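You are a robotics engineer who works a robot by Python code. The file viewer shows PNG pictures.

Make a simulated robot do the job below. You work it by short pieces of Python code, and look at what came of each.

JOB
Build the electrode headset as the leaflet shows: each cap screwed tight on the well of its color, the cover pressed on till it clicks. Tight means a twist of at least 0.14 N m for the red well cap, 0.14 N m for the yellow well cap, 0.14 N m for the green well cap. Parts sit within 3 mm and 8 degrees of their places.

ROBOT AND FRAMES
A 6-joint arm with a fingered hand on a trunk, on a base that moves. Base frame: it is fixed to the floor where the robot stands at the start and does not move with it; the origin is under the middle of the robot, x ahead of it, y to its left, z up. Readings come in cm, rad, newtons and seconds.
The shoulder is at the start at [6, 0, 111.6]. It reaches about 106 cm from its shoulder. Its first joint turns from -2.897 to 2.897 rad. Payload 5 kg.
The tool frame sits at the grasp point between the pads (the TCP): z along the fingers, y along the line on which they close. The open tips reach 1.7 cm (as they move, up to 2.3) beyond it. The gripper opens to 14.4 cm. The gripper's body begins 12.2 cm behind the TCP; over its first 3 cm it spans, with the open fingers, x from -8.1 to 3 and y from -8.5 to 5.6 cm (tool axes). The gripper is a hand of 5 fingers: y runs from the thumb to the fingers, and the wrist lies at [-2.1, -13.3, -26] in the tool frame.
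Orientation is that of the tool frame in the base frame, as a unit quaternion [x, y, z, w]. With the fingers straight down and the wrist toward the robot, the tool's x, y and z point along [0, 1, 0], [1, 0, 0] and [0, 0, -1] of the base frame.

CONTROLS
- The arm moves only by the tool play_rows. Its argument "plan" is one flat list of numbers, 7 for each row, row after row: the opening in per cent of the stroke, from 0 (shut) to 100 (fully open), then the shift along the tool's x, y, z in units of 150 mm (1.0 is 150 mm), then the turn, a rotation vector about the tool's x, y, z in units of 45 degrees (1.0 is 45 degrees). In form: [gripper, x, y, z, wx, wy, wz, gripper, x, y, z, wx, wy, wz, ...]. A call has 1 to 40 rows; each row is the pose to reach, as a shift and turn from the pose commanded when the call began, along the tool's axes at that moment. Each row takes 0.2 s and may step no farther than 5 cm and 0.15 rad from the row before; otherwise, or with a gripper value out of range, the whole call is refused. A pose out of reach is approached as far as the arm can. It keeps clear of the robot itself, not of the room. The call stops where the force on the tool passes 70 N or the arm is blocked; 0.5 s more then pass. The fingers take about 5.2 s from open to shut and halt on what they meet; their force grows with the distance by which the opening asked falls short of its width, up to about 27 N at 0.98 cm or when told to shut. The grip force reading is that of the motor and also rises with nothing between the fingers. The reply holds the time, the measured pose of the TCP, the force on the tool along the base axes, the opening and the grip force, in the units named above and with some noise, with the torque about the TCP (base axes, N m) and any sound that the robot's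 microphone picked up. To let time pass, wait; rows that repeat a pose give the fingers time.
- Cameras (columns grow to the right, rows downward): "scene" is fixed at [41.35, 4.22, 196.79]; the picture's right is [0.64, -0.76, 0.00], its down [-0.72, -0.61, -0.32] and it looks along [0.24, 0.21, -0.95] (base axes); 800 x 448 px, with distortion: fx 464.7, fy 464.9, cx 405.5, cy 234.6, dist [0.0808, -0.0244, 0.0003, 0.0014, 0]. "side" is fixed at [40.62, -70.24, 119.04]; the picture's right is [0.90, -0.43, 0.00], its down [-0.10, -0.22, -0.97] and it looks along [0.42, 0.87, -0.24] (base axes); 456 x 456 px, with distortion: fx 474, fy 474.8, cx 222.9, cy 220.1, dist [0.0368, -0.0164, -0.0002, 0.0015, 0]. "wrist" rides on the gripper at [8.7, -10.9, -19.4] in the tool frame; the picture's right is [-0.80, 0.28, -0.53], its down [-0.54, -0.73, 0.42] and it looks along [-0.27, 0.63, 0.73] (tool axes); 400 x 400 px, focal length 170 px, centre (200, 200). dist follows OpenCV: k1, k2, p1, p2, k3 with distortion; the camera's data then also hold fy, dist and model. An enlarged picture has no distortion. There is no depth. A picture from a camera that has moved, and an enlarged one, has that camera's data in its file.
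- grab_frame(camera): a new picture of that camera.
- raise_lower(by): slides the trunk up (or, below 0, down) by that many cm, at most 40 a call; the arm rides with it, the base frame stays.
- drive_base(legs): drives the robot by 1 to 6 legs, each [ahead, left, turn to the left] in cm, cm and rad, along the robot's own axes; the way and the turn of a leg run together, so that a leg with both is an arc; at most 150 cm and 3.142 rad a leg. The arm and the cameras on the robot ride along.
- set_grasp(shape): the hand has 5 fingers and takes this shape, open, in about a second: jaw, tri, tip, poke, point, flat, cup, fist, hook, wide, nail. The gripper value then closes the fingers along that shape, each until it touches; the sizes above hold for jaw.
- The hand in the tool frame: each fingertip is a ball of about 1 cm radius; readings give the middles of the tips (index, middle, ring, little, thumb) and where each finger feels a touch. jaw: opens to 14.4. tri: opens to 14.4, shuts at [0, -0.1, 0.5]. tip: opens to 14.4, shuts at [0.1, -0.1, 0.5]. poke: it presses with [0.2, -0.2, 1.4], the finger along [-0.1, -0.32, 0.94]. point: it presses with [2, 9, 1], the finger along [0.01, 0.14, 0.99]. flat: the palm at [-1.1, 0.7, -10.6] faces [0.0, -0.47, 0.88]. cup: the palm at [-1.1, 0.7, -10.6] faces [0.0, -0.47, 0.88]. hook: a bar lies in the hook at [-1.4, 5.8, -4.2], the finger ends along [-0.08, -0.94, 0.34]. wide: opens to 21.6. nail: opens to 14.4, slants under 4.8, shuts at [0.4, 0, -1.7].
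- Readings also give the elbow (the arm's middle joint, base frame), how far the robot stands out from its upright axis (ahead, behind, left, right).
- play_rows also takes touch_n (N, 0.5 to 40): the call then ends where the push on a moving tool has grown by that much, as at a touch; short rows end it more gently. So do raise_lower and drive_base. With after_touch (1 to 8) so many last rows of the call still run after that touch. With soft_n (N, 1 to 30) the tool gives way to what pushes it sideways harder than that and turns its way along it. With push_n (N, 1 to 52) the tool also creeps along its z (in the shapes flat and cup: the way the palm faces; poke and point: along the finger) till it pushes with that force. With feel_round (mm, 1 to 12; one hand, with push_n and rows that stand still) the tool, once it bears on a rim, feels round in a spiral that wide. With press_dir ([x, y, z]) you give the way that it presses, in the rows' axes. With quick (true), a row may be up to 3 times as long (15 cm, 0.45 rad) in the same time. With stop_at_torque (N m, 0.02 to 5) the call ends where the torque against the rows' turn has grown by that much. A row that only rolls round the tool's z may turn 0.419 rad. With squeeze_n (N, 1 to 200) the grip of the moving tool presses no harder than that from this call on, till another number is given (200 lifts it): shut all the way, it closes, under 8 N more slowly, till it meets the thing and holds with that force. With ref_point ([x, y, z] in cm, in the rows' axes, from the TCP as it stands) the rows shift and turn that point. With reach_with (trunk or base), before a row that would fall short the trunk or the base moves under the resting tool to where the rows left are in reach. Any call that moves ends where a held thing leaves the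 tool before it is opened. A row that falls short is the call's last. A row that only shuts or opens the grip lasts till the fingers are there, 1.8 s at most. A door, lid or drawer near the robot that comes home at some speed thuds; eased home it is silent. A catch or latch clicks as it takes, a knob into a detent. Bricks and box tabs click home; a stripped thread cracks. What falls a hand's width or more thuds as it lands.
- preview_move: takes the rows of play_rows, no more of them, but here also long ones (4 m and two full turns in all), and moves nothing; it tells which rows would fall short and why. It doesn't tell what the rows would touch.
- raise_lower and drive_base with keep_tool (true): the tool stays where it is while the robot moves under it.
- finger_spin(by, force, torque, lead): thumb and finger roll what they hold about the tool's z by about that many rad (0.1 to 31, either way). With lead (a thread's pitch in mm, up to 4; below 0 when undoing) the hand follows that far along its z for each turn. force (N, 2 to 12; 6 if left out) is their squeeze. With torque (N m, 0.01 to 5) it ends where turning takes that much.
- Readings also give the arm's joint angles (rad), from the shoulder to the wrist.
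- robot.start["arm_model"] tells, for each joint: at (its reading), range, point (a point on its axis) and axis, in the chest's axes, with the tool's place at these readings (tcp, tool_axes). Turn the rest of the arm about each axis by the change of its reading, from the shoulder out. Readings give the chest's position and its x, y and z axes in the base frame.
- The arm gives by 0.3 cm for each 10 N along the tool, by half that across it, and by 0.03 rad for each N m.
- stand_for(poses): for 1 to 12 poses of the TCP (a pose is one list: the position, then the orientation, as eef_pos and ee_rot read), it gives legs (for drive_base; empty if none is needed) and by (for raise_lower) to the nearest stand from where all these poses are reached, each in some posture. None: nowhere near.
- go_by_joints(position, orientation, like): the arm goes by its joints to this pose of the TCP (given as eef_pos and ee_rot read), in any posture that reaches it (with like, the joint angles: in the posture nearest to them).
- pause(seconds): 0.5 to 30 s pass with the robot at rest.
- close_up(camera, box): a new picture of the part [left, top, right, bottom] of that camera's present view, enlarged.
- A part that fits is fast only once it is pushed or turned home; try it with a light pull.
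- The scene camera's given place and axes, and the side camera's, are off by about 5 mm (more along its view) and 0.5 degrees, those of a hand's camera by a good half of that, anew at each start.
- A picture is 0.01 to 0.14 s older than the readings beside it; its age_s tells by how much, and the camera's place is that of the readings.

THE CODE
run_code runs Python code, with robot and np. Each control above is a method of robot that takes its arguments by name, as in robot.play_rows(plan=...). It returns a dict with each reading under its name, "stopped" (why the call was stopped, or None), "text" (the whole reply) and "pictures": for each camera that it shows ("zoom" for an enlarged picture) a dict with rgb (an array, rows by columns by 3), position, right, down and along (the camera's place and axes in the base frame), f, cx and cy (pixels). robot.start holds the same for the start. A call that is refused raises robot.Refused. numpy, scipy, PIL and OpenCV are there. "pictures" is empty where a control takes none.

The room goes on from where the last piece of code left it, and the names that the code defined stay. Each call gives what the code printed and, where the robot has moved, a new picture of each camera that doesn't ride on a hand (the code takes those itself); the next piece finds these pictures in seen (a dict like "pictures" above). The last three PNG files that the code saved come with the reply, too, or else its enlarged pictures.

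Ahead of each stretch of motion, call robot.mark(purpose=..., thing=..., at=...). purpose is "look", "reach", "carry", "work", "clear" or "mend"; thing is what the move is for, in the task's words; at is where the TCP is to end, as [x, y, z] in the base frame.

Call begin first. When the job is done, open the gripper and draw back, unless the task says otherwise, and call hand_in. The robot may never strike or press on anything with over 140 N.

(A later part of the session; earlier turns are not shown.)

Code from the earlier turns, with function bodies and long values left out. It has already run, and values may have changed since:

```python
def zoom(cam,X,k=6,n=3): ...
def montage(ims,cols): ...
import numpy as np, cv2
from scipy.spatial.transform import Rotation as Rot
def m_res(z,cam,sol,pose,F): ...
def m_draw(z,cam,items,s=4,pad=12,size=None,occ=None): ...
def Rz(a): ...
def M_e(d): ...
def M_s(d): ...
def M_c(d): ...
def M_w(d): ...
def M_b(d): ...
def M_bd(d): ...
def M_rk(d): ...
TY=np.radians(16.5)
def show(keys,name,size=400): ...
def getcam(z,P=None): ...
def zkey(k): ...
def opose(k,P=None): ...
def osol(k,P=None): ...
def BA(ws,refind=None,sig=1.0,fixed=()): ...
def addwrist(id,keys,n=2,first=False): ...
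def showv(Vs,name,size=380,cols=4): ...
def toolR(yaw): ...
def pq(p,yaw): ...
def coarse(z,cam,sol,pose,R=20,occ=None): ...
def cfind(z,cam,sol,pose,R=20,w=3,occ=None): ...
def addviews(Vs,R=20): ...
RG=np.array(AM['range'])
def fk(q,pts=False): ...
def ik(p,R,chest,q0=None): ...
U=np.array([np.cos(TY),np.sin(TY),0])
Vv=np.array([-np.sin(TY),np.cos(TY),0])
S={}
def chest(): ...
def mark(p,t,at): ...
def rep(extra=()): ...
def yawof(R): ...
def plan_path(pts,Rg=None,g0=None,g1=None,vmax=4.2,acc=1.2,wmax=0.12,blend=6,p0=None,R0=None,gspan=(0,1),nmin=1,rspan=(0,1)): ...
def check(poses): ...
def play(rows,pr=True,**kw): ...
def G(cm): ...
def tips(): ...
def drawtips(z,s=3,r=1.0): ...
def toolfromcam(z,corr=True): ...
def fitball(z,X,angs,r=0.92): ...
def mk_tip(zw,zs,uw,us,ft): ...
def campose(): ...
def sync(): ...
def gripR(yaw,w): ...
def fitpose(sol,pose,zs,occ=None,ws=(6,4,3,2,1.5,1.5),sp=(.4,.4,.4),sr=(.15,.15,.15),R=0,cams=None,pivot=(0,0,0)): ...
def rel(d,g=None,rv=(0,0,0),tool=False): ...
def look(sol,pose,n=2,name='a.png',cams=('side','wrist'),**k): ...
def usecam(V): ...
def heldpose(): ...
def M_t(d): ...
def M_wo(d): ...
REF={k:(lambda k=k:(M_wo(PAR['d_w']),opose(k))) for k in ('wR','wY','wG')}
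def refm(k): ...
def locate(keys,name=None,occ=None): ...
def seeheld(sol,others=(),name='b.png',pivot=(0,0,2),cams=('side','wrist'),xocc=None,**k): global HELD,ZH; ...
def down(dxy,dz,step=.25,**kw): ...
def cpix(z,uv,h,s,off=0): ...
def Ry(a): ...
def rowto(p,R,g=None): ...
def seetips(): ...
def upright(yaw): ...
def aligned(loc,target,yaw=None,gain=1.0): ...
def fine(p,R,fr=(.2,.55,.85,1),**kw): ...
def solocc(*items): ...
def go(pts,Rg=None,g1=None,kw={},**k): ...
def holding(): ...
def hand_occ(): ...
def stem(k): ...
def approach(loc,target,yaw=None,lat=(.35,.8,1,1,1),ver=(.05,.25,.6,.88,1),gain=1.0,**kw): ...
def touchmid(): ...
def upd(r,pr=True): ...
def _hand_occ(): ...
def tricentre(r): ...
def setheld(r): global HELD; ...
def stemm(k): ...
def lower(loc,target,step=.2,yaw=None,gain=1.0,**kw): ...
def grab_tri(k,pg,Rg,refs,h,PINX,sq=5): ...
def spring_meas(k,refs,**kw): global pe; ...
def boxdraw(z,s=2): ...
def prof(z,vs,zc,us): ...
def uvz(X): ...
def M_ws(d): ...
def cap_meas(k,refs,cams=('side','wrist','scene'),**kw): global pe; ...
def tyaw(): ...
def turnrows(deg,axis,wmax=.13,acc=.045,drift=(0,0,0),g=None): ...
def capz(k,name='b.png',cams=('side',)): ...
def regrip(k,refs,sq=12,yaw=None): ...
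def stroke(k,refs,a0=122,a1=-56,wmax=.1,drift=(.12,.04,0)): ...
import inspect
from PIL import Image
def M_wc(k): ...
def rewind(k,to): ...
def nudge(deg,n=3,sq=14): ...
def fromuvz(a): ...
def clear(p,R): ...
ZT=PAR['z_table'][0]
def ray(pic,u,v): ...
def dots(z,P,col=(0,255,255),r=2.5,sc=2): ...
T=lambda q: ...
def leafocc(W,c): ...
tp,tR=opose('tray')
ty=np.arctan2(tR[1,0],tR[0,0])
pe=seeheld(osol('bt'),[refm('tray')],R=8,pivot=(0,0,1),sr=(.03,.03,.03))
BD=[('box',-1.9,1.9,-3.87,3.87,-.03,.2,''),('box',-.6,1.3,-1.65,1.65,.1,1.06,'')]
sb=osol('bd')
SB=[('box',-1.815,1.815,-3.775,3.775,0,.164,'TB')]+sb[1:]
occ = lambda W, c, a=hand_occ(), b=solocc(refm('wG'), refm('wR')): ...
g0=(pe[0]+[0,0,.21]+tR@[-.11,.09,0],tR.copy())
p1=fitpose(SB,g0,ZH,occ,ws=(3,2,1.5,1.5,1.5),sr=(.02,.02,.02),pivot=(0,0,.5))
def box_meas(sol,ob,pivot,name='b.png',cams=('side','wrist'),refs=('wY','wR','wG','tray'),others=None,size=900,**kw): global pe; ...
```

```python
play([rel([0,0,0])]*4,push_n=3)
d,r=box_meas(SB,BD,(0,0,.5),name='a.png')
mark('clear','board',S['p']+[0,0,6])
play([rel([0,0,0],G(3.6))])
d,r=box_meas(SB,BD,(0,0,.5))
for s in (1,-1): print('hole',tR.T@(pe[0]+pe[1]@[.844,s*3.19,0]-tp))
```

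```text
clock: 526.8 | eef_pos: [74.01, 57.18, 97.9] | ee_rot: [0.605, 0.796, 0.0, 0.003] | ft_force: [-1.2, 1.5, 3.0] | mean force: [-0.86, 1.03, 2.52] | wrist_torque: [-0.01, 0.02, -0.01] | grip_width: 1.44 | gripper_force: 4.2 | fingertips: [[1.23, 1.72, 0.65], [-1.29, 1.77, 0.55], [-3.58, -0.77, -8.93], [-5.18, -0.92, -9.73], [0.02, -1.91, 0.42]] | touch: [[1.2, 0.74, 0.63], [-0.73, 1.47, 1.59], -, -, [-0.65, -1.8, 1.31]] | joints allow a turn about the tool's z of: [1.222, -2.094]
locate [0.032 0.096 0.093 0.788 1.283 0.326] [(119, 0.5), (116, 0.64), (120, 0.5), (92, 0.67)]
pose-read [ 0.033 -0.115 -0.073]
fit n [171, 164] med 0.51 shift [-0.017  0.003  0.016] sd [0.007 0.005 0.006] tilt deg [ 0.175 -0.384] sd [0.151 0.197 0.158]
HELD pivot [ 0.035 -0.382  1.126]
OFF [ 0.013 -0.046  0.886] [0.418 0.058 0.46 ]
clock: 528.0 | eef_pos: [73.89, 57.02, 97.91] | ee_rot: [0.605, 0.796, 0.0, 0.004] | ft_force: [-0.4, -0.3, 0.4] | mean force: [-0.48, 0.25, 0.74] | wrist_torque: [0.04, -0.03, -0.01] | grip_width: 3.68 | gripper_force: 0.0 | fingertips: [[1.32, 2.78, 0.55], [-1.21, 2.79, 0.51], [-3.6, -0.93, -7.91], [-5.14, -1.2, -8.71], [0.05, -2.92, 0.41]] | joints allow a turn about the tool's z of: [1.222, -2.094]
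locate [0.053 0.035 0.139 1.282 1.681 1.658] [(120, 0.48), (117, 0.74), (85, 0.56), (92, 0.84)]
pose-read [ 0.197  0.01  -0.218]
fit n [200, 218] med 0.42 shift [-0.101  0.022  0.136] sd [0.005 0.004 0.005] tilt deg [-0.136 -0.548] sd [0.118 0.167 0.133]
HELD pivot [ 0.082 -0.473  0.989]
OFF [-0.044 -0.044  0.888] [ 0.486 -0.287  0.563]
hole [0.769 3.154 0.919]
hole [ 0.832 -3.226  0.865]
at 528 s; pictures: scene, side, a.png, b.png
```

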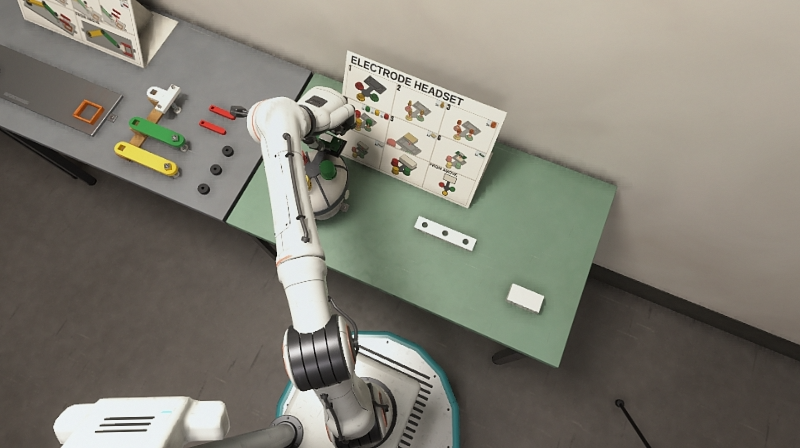

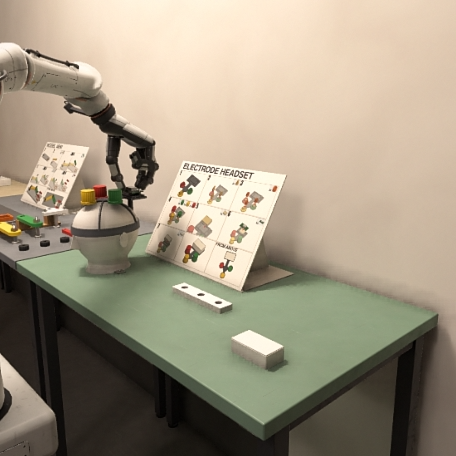

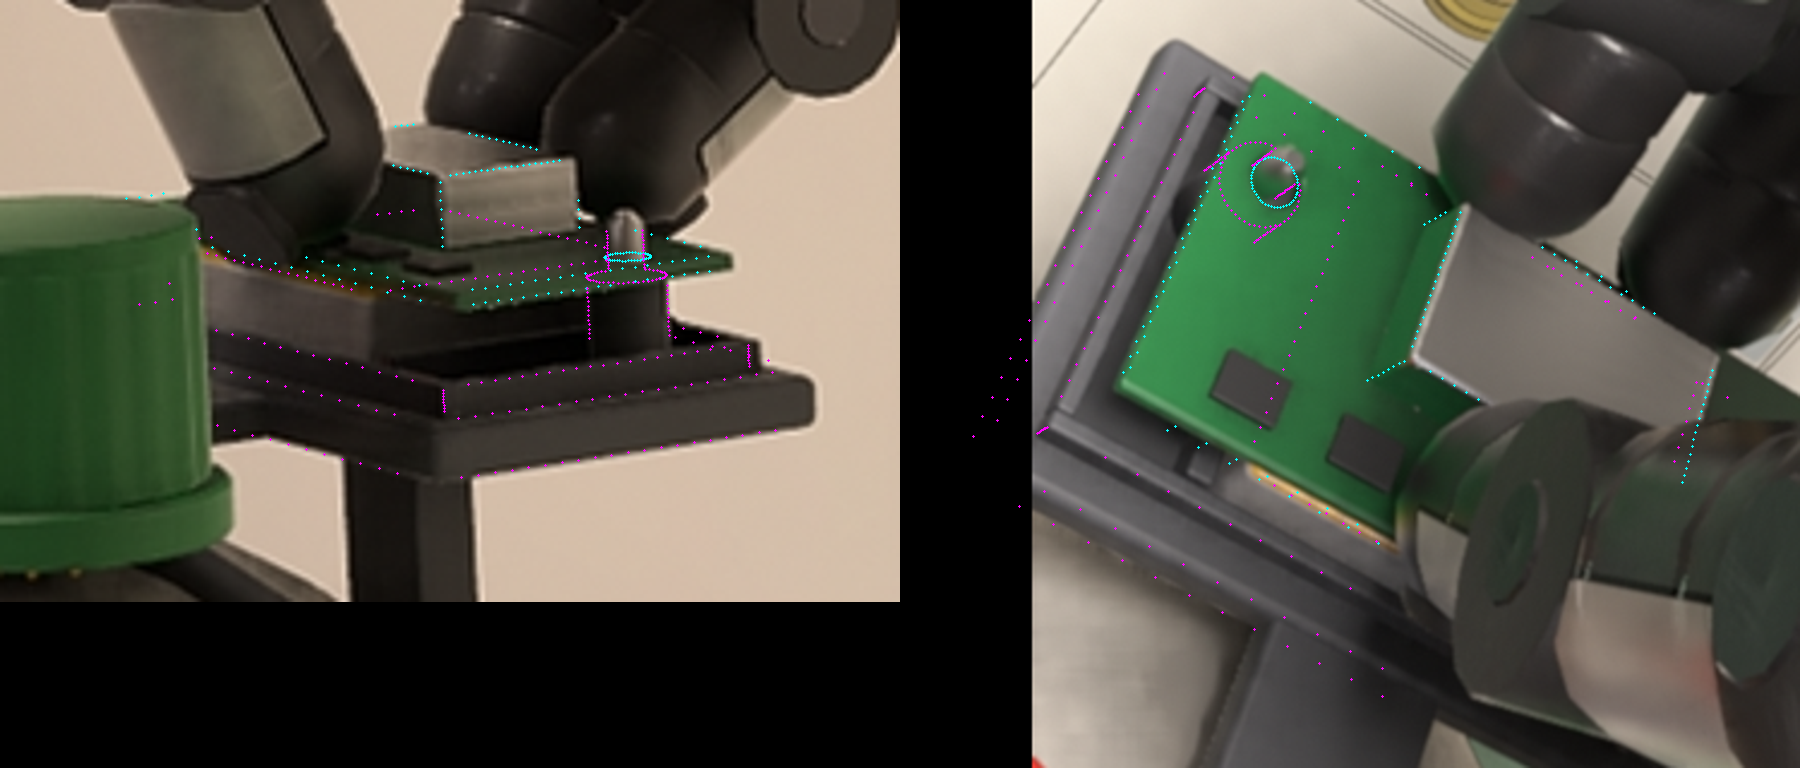

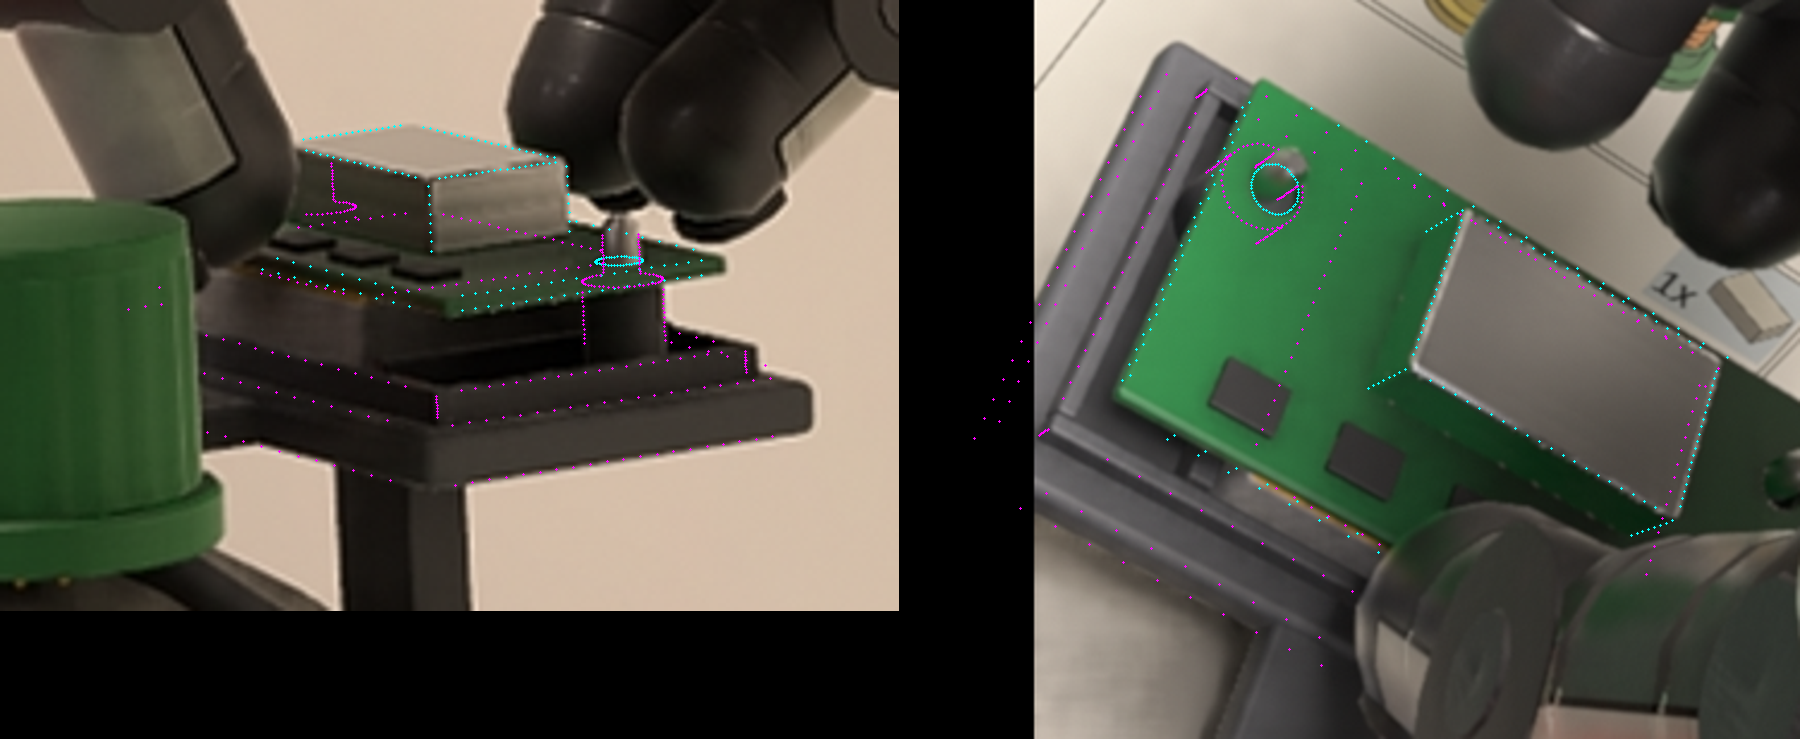

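```python
cp_,cR=opose('cov');cy_=np.arctan2(cR[1,0],cR[0,0]);print(uvz(cp_),np.degrees(cy_-TY),RG)
z1=zoom('scene',cp_+[0,0,1],k=12);z2=zoom('side',cp_+[0,0,1],k=6)
montage([Image.fromarray(z1['rgb']),Image.fromarray(z2['rgb'])],2).save('a.png')
z3=zoom('side',fromuvz([95,29,81]),k=10);z4=zoom('scene',fromuvz([95,16,81]),k=10);z5=zoom('side',fromuvz([95,16,81]),k=10)
montage([Image.fromarray(z3['rgb']).resize((700,700),Image.LANCZOS),Image.fromarray(z5['rgb']).resize((700,700),Image.LANCZOS)],2).save('b.png');Image.fromarray(z4['rgb']).resize((1200,672),Image.LANCZOS).save('c.png')
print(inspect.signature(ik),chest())
for dz in (0,-5,-10,-15,-20):
    ch=chest();ch=(ch[0]+[0,0,dz],ch[1])
    q,e=ik(cp_+[0,0,2.4],toolR(cy_),ch,np.array([.6,.1,0,2.0,.1,.5,-.8]));q2,e2=ik(tp+[0,0,2.2],toolR(ty),ch,np.array(S['joint angles']))
    print(dz,q,round(e,2),q2,round(e2,2))
```

```text
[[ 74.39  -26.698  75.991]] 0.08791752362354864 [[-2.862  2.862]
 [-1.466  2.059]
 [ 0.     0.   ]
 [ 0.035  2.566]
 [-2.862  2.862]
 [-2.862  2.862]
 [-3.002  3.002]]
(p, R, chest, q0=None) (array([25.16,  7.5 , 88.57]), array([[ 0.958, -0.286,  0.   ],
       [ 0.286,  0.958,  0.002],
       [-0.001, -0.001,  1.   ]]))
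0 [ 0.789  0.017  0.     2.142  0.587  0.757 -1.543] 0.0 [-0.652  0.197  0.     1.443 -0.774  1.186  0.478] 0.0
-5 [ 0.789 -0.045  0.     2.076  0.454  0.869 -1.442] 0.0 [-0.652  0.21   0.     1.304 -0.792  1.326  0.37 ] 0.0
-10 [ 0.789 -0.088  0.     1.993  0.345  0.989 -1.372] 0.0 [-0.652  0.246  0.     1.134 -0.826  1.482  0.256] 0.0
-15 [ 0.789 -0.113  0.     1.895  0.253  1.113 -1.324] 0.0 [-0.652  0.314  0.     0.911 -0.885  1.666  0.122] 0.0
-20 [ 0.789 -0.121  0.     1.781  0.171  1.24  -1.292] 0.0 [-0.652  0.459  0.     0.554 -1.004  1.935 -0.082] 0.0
at 528 s; pictures: a.png, b.png, c.png
```

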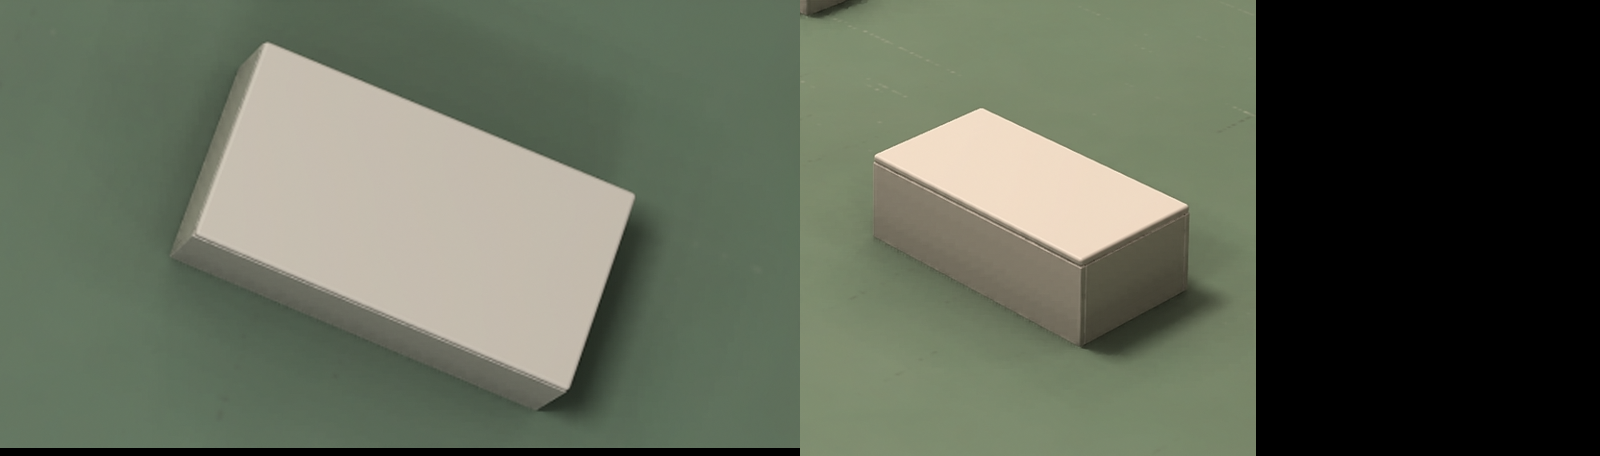

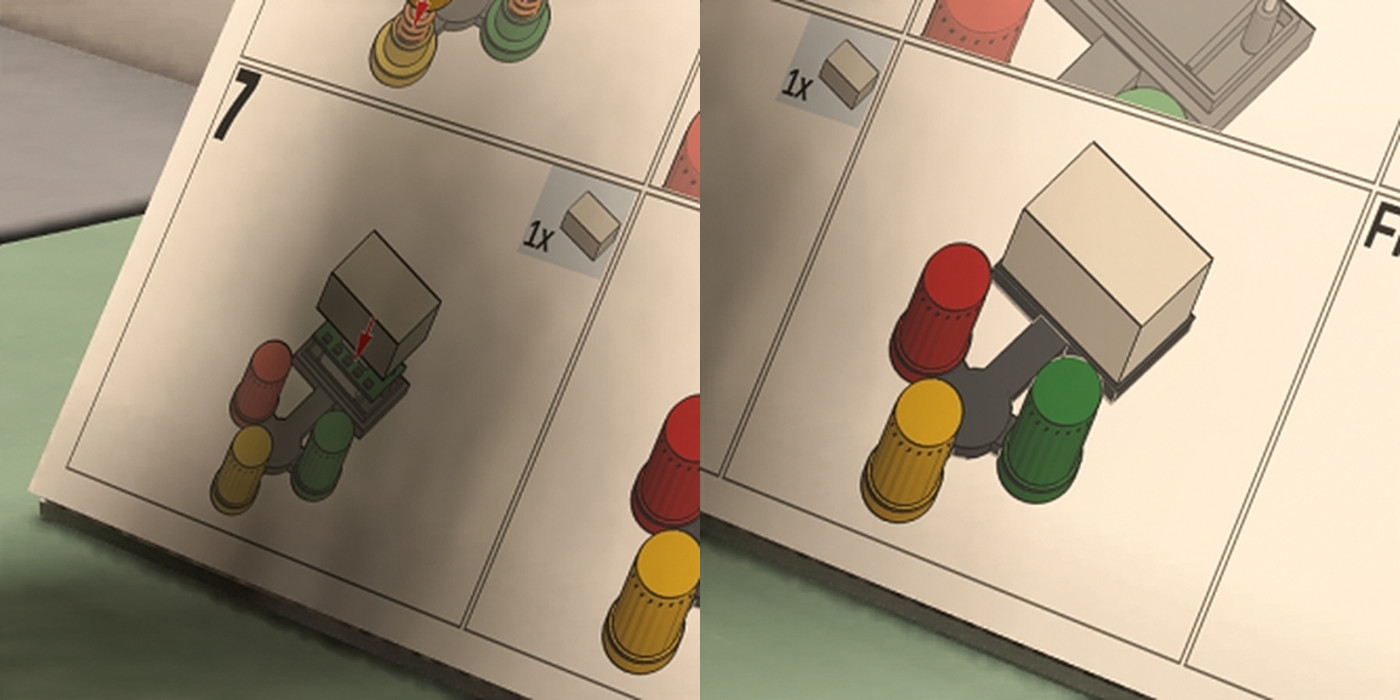

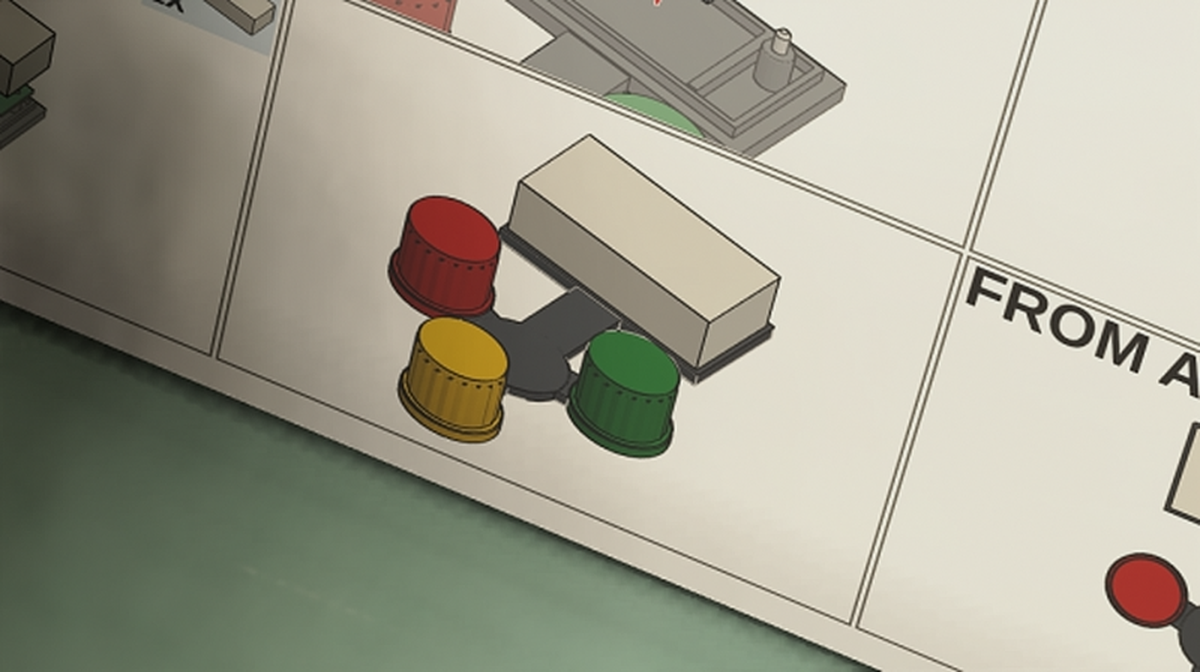

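```python
pbd=(pe[0]-[0,0,.05],tR.copy())
Rg=toolR(cy_);PC=np.array([0.02,-.05,.5]);HV=2.0;pg=cp_+[0,0,HV]-Rg@PC
p0=S['p'].copy()
pts=[p0+[0,0,5.5],fromuvz([85,15,103]),pg+[0,0,10],pg+[0,0,2.8]]
mark('reach','cover',pg)
go(pts,Rg,G(5.8),gspan=(.2,.7),rspan=(0.1,.8),blend=6)
pic=robot.grab_frame(camera='wrist')['pictures']['wrist'];Image.fromarray(pic['rgb']).resize((800,800),Image.LANCZOS).save('c.png')
locate(['cov'],'a.png')
print(S['R'].T@(cp_+[0,0,HV]-S['p']))
```

```text
rows 21 err 0.0 qmin [-0.654 -0.282  1.34  -0.806  0.821 -1.479] qmax [0.788 0.214 2.104 0.506 1.316 0.469] step 0.16
clock: 533.3 | eef_pos: [79.04, -4.35, 81.14] | ee_rot: [0.596, 0.803, 0.002, 0.0] | ft_force: [0.3, 0.8, -0.4] | wrist_torque: [0.04, -0.01, -0.01] | grip_width: 5.76 | gripper_force: 0.0 | fingertips: [[1.29, 3.83, 0.57], [-1.22, 3.89, 0.59], [-3.52, -1.01, -7.92], [-5.14, -1.2, -8.71], [-0.05, -4.05, 0.39]] | joints allow a turn about the tool's z of: [0.349, -1.396]
locate [ 0.     0.134  0.021 -2.035  0.887 -0.215] [(97, 0.23)]
pose-read [-0.023 -0.037 -0.086]
[-0.048 -0.123  3.064]
at 533 s; pictures: scene, side, c.png, a.png
```

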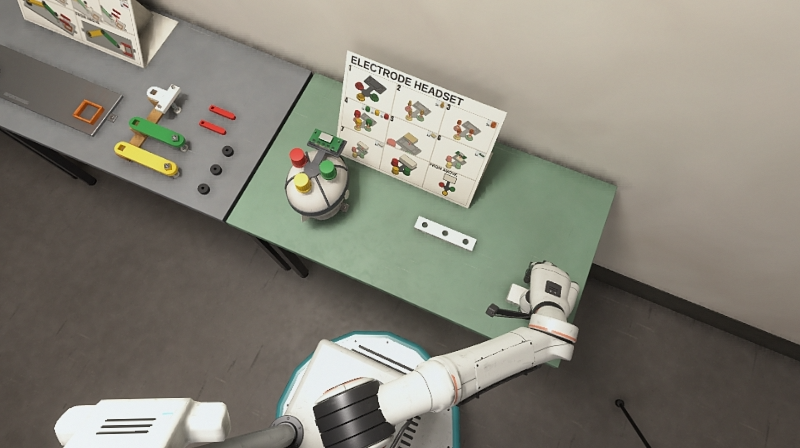

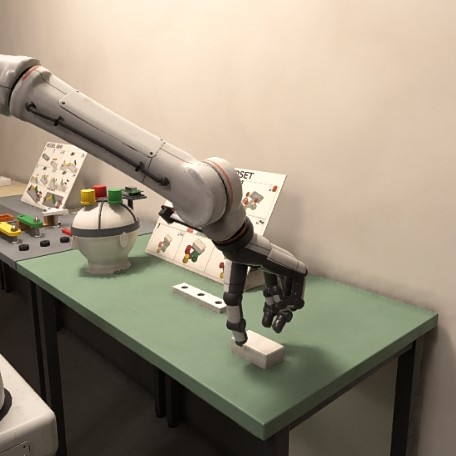

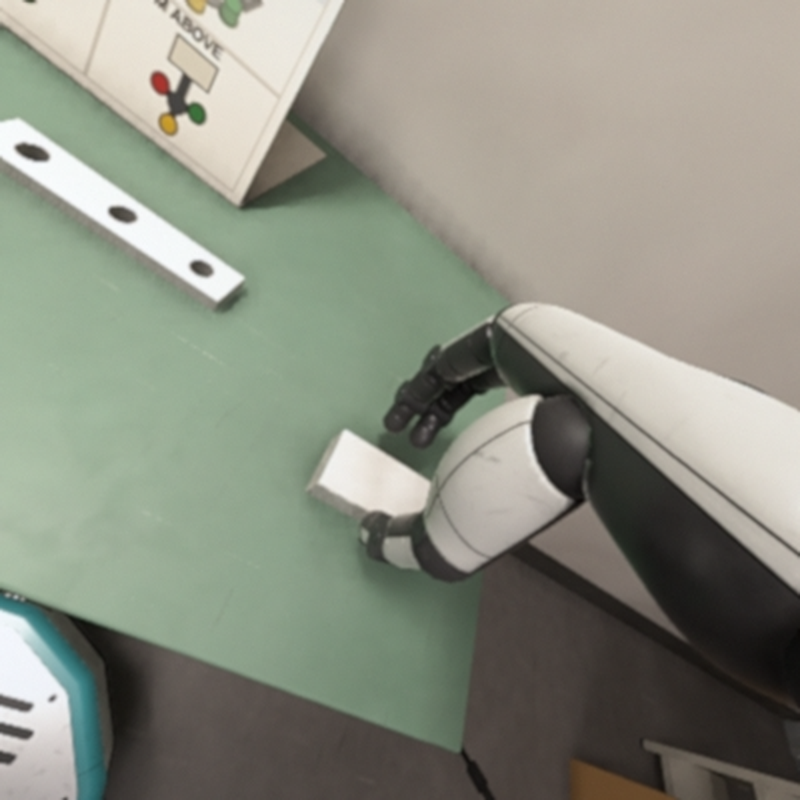

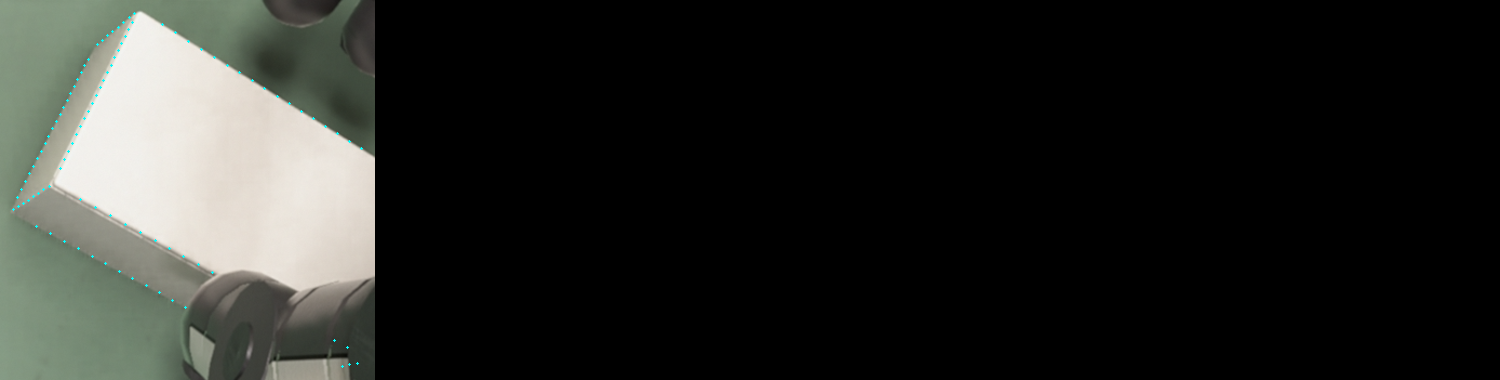

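```python
go([pg],Rg,vmax=.7,acc=.3)
locate(['cov']);e=S['R'].T@(cp_+[0,0,HV]-S['p']);print(e)
assert np.linalg.norm(e-PC)<.3
hh=S['p'][2]-ZT
play([rel([0,0,0],0)],squeeze_n=10);sync()
z1=zoom('scene',tp-4*U,k=8);z2=zoom('side',tp+[0,0,.5],k=12)
Image.fromarray(z1['rgb']).resize((1200,672),Image.LANCZOS).save('a.png');Image.fromarray(z2['rgb']).resize((900,900),Image.LANCZOS).save('b.png')
```

```text
clock: 534.8 | eef_pos: [79.19, -4.38, 78.62] | ee_rot: [0.596, 0.803, 0.002, 0.0] | ft_force: [-0.8, -0.4, -0.3] | wrist_torque: [-0.02, 0.01, -0.02] | grip_width: 5.76 | gripper_force: 0.0 | fingertips: [[1.29, 3.83, 0.57], [-1.22, 3.89, 0.59], [-3.52, -1.01, -7.92], [-5.14, -1.2, -8.71], [-0.05, -4.05, 0.39]] | joints allow a turn about the tool's z of: [0.349, -1.396]
locate [ 0.025  0.038  0.045 -0.401  0.674  0.523] [(94, 0.14)]
pose-read [-0.095 -0.012  0.017]
[-0.021 -0.201  0.647]
clock: 536.3 | eef_pos: [79.18, -4.39, 78.62] | ee_rot: [0.596, 0.803, 0.002, 0.0] | ft_force: [0.5, 0.1, 0.4] | mean force: [-0.21, -0.15, 0.08] | wrist_torque: [-0.01, -0.07, 0.01] | grip_width: 4.1 | gripper_force: 10.1 | fingertips: [[1.18, 2.97, 0.57], [-1.17, 2.99, 0.59], [-3.51, -1.02, -8.61], [-5.11, -1.08, -9.39], [-0.04, -3.35, 0.44]] | touch: [[1.21, 2.19, 0.64], [-1.17, 2.11, 0.58], -, -, [0.02, -2.49, 0.41]] | joints allow a turn about the tool's z of: [0.349, -1.396]
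cam-read [-0.109  0.049  0.058] [ 3.923 -2.993  0.395]
at 536 s; pictures: scene, side, a.png, b.png
```

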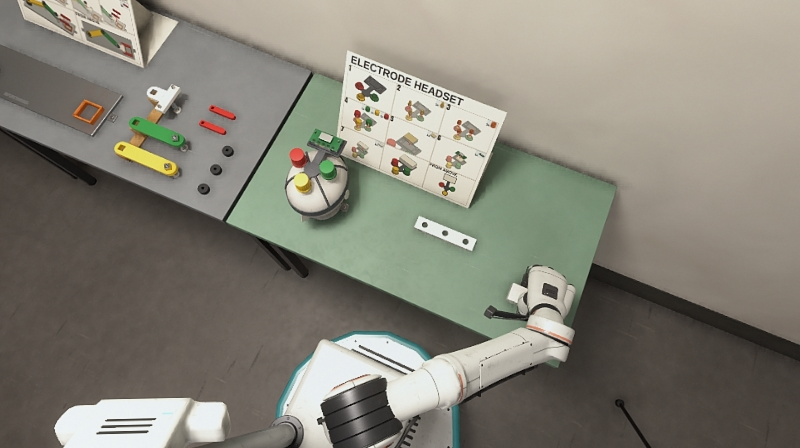

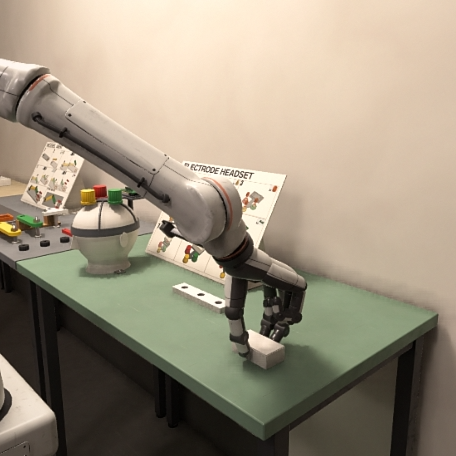

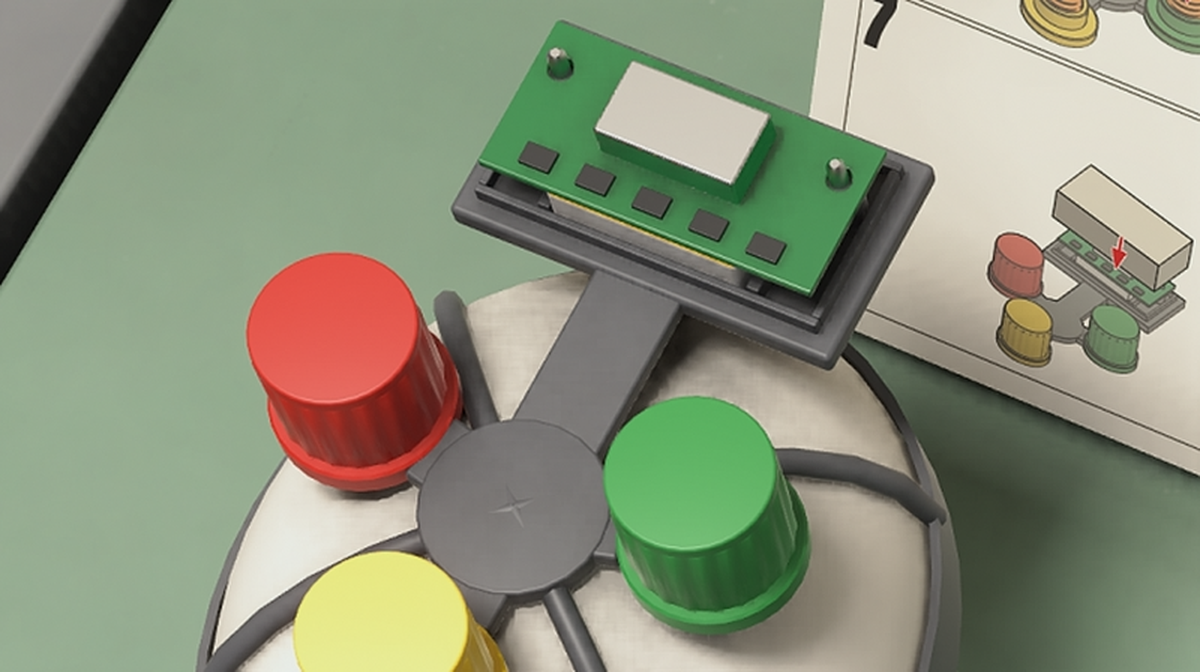

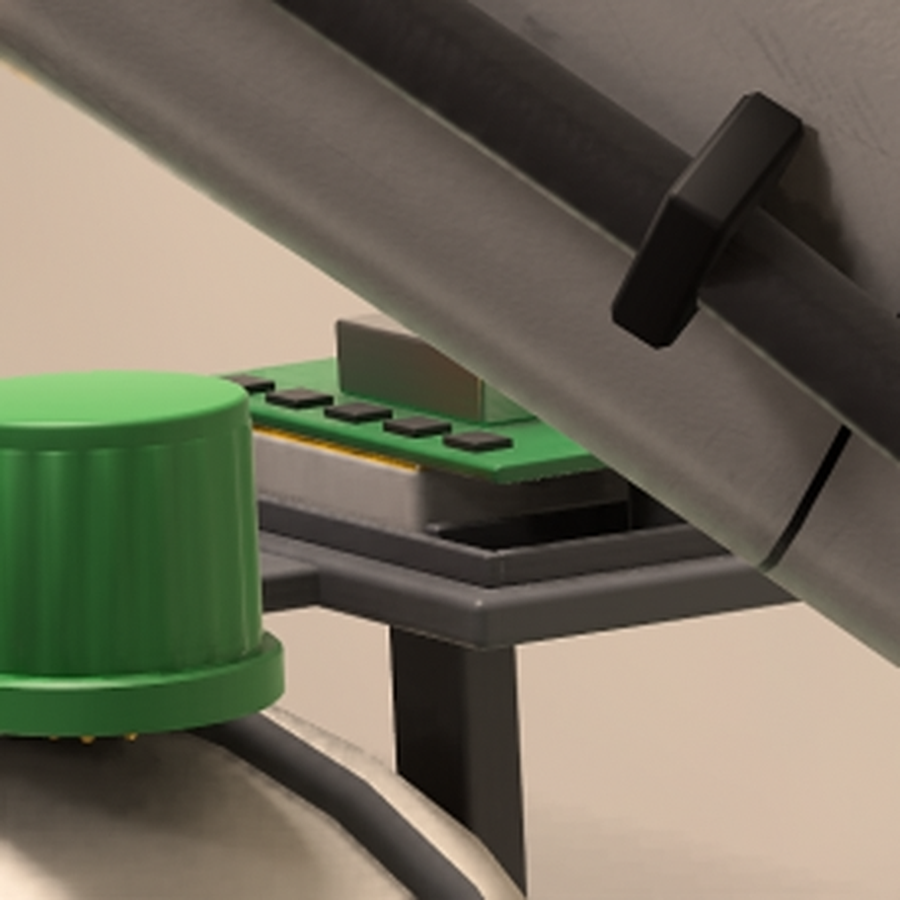

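```python
HELD=(np.array([-.02,-.18,hh]),S['R'].T@cR)
pi_,Ri=aligned((0,0,0),tp+[0,0,2.2],ty)
p0=S['p'].copy()
pts=[p0+[0,0,10],pi_-20*Vv-2*U+[0,0,3],pi_+[0,0,3],pi_]
rows,poses=plan_path(pts,Ri,rspan=(0.1,.8),blend=6,acc=.9,vmax=4)
for p,R in poses[-7:]: print(uvz(p+R@HELD[0]))
assert min(clear(p,R)[0] for p,R in poses)>4
mark('carry','cover',pi_-[0,0,2.5])
go(pts,Ri,rspan=(0.1,.8),blend=6,acc=.9,vmax=4)
CV=[('box',-2.36,2.36,-4.27,4.27,-.05,2.7,'')]
REF['tray']=lambda:(osol('tray')[:2]+[('box',-1.753,1.753,-2.1,2.26,-.278,.793,''),('box',-1.85,1.78,-3.82,3.73,.82,.99,'T')],opose('tray'))
SC=osol('cov')
d,r=box_meas(SC,CV,(0,0,2),R=8,ws=(4,3,2,1.5,1.5),sr=(.03,.03,.03))
```

```text
[[ 85.451  20.154 100.512]]
[[ 85.844  24.083 100.512]]
[[ 86.237  28.012 100.51 ]]
[[ 86.563  31.276 100.323]]
[[86.786 33.505 99.565]]
[[86.813 33.77  98.134]]
[[86.813 33.77  97.512]]
rows 23 err 0.0 qmin [-0.649 -0.275  1.313 -0.784  0.779 -1.519] qmax [0.785 0.208 2.123 0.556 1.314 0.412] step 0.15
clock: 542.2 | eef_pos: [73.87, 56.95, 100.42] | ee_rot: [0.597, 0.802, 0.003, 0.0] | ft_force: [-0.1, 0.5, -0.7] | wrist_torque: [-0.01, 0.0, 0.02] | grip_width: 4.03 | gripper_force: 9.8 | fingertips: [[1.18, 2.84, 0.63], [-1.29, 2.88, 0.62], [-3.59, -0.55, -9.29], [-5.32, -0.68, -10.04], [-0.14, -3.27, 0.37]] | touch: [[1.2, 2.09, 0.57], [-1.3, 2.07, 0.59], -, -, [-0.13, -2.52, 0.37]] | joints allow a turn about the tool's z of: [1.047, -1.92]
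locate [ 0.013  0.058  0.065 -1.036  0.815  1.606] [(119, 0.44), (105, 0.58), (87, 0.41), (121, 1.1)]
pose-read [ 0.107 -0.063 -0.213]
fit n [112, 82] med 0.22 shift [ 0.067 -0.059  0.048] sd [0.006 0.005 0.005] tilt deg [-0.504 -0.479] sd [0.083 0.148 0.094]
HELD pivot [-0.095 -0.131  0.599]
OFF [ 0.166 -0.319  2.297] [ 0.315 -0.62   0.416]
at 542 s; pictures: scene, side, b.png
```

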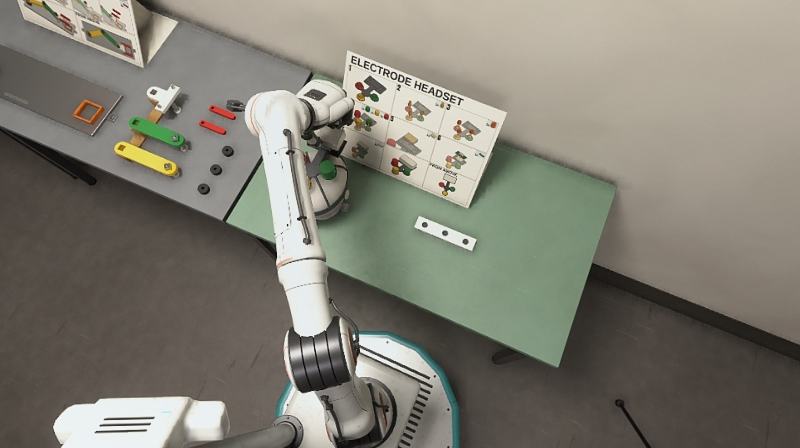

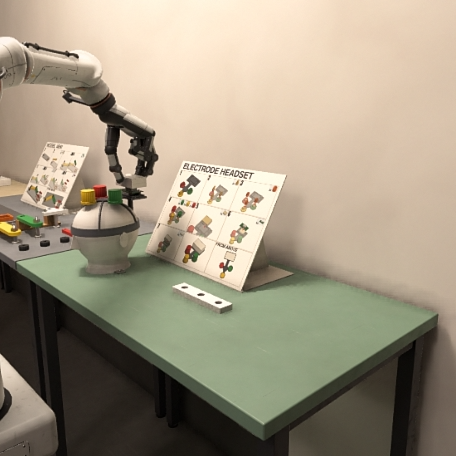

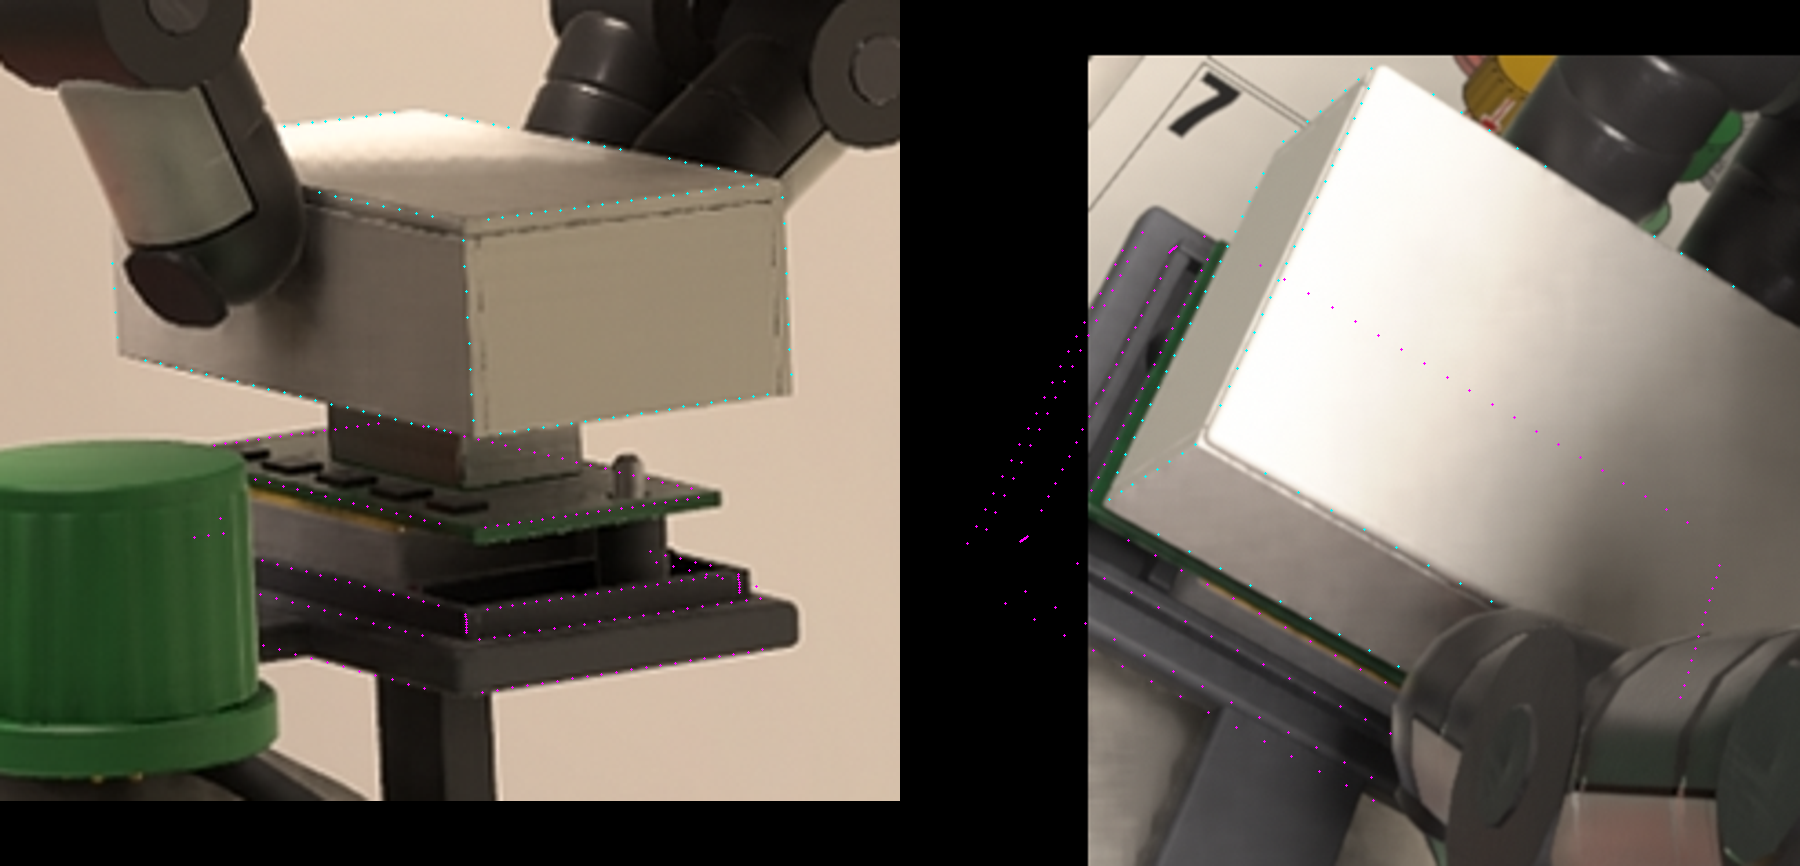

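```python
lower((0,0,0),tp+[0,0,1.12],step=.2,yaw=ty,gain=.8,touch_n=2.5)
d,r=box_meas(SC,CV,(0,0,2))
```

```text
clock: 543.7 | eef_pos: [73.66, 57.4, 99.17] | ee_rot: [0.6, 0.8, -0.003, -0.001] | ft_force: [-0.6, 0.0, 0.1] | wrist_torque: [0.0, -0.03, 0.02] | grip_width: 4.03 | gripper_force: 10.3 | fingertips: [[1.18, 2.84, 0.63], [-1.29, 2.88, 0.62], [-3.59, -0.55, -9.29], [-5.32, -0.68, -10.04], [-0.14, -3.27, 0.37]] | touch: [[1.18, 2.05, 0.56], [-1.33, 2.11, 0.59], -, -, [-0.11, -2.46, 0.44]] | joints allow a turn about the tool's z of: [1.047, -2.094]
locate [ 0.079  0.088  0.043  2.485  0.031 -3.23 ] [(119, 0.45), (118, 0.78), (79, 0.59), (70, 0.76)]
pose-read [ 0.034 -0.108 -0.057]
fit n [102, 82] med 0.21 shift [ 0.019  0.003 -0.012] sd [0.007 0.005 0.005] tilt deg [-0.224 -0.092] sd [0.083 0.154 0.1  ]
HELD pivot [-0.097 -0.112  0.61 ]
OFF [0.01  0.134 1.192] [ 0.025 -0.241  0.304]
at 544 s; pictures: scene, side, b.png
```

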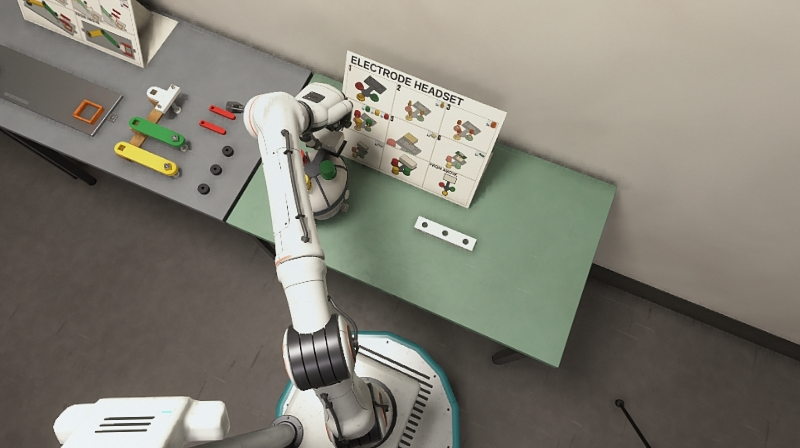

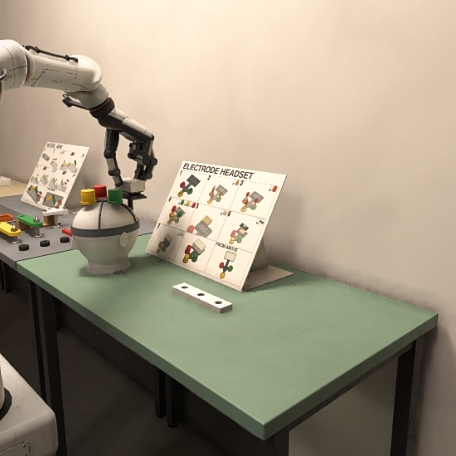

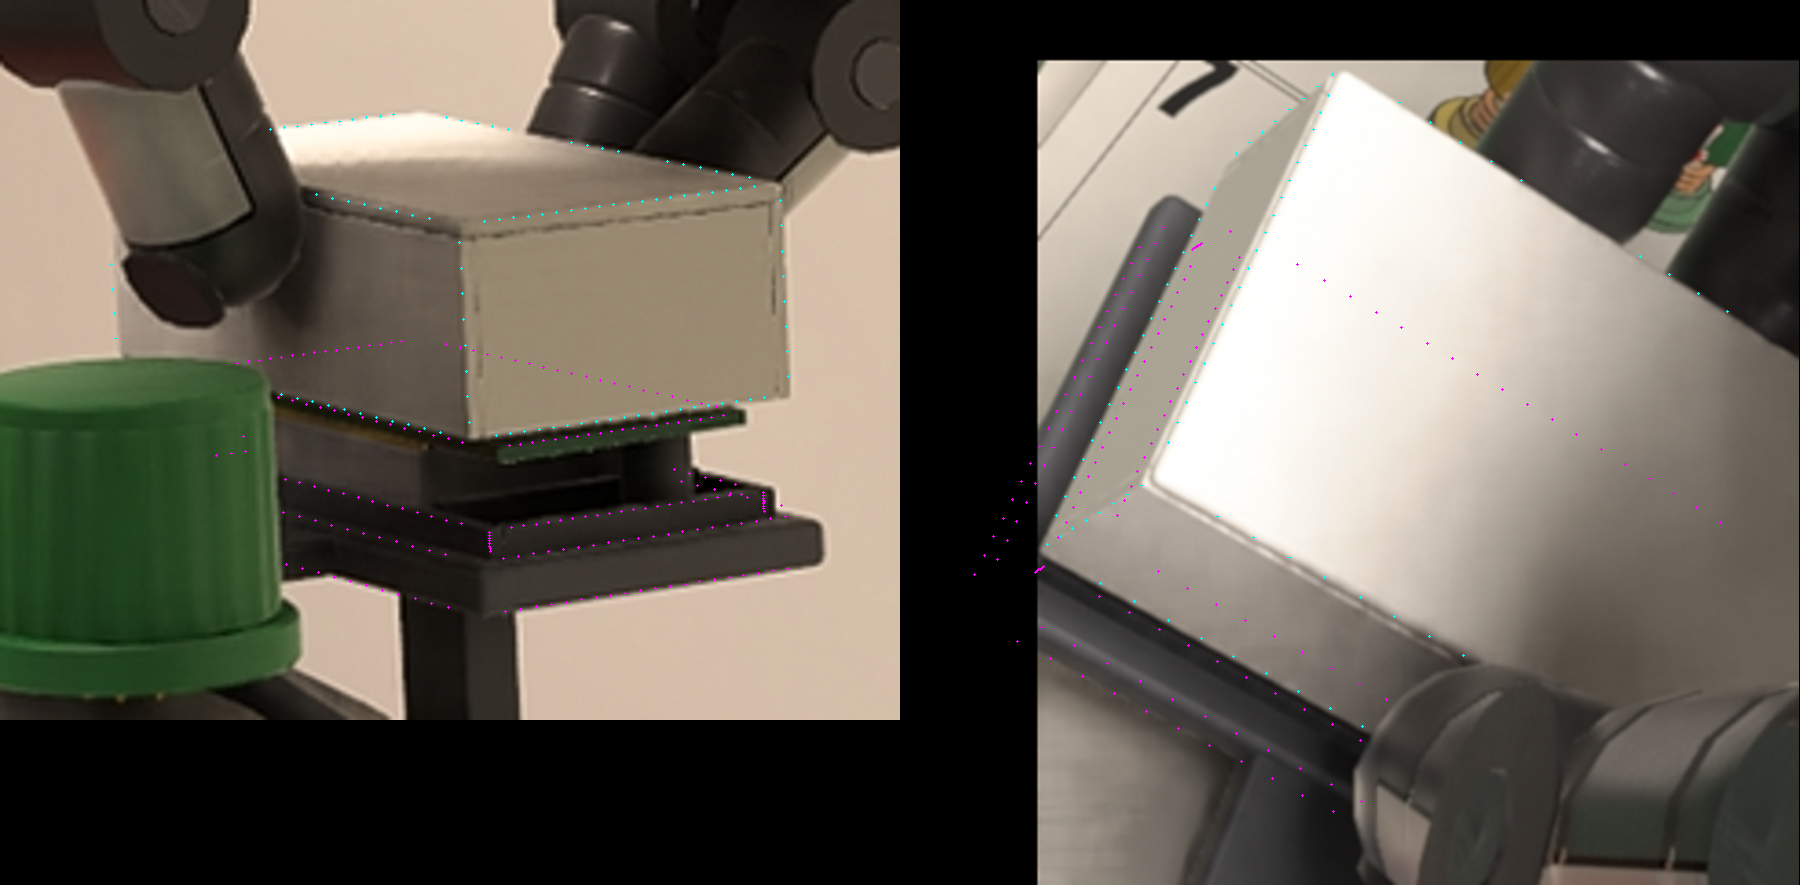

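```python
lower((0,0,0),tp+tR@[0,.02,.2],step=.15,yaw=ty,gain=.6,touch_n=2.5)
d,r=box_meas(SC,CV,(0,0,2),cams=('side','wrist','scene'),size=660)
```

```text
clock: 545.4 | eef_pos: [73.67, 57.21, 98.26] | ee_rot: [0.6, 0.8, -0.003, -0.001] | ft_force: [-0.5, -0.2, 0.0] | wrist_torque: [-0.03, -0.01, -0.02] | grip_width: 4.03 | gripper_force: 10.0 | fingertips: [[1.18, 2.84, 0.63], [-1.29, 2.88, 0.62], [-3.59, -0.55, -9.29], [-5.32, -0.68, -10.04], [-0.14, -3.27, 0.37]] | touch: [[1.24, 2.16, 0.56], [-1.34, 2.11, 0.6], -, -, [-0.07, -2.45, 0.44]] | joints allow a turn about the tool's z of: [1.222, -2.094]
locate [ 0.134  0.021 -0.033 -0.129  1.894  0.509] [(121, 0.46), (115, 0.66), (79, 0.57), (34, 1.68)]
pose-read [ 0.062 -0.118 -0.17 ]
fit n [102, 81, 103] med 0.37 shift [-0.033 -0.006  0.055] sd [0.005 0.004 0.006] tilt deg [ 0.018 -0.051] sd [0.086 0.152 0.082]
HELD pivot [-0.094 -0.145  0.556]
OFF [-0.052 -0.063  0.224] [0.053 0.003 0.203]
at 545 s; pictures: scene, side, b.png
```

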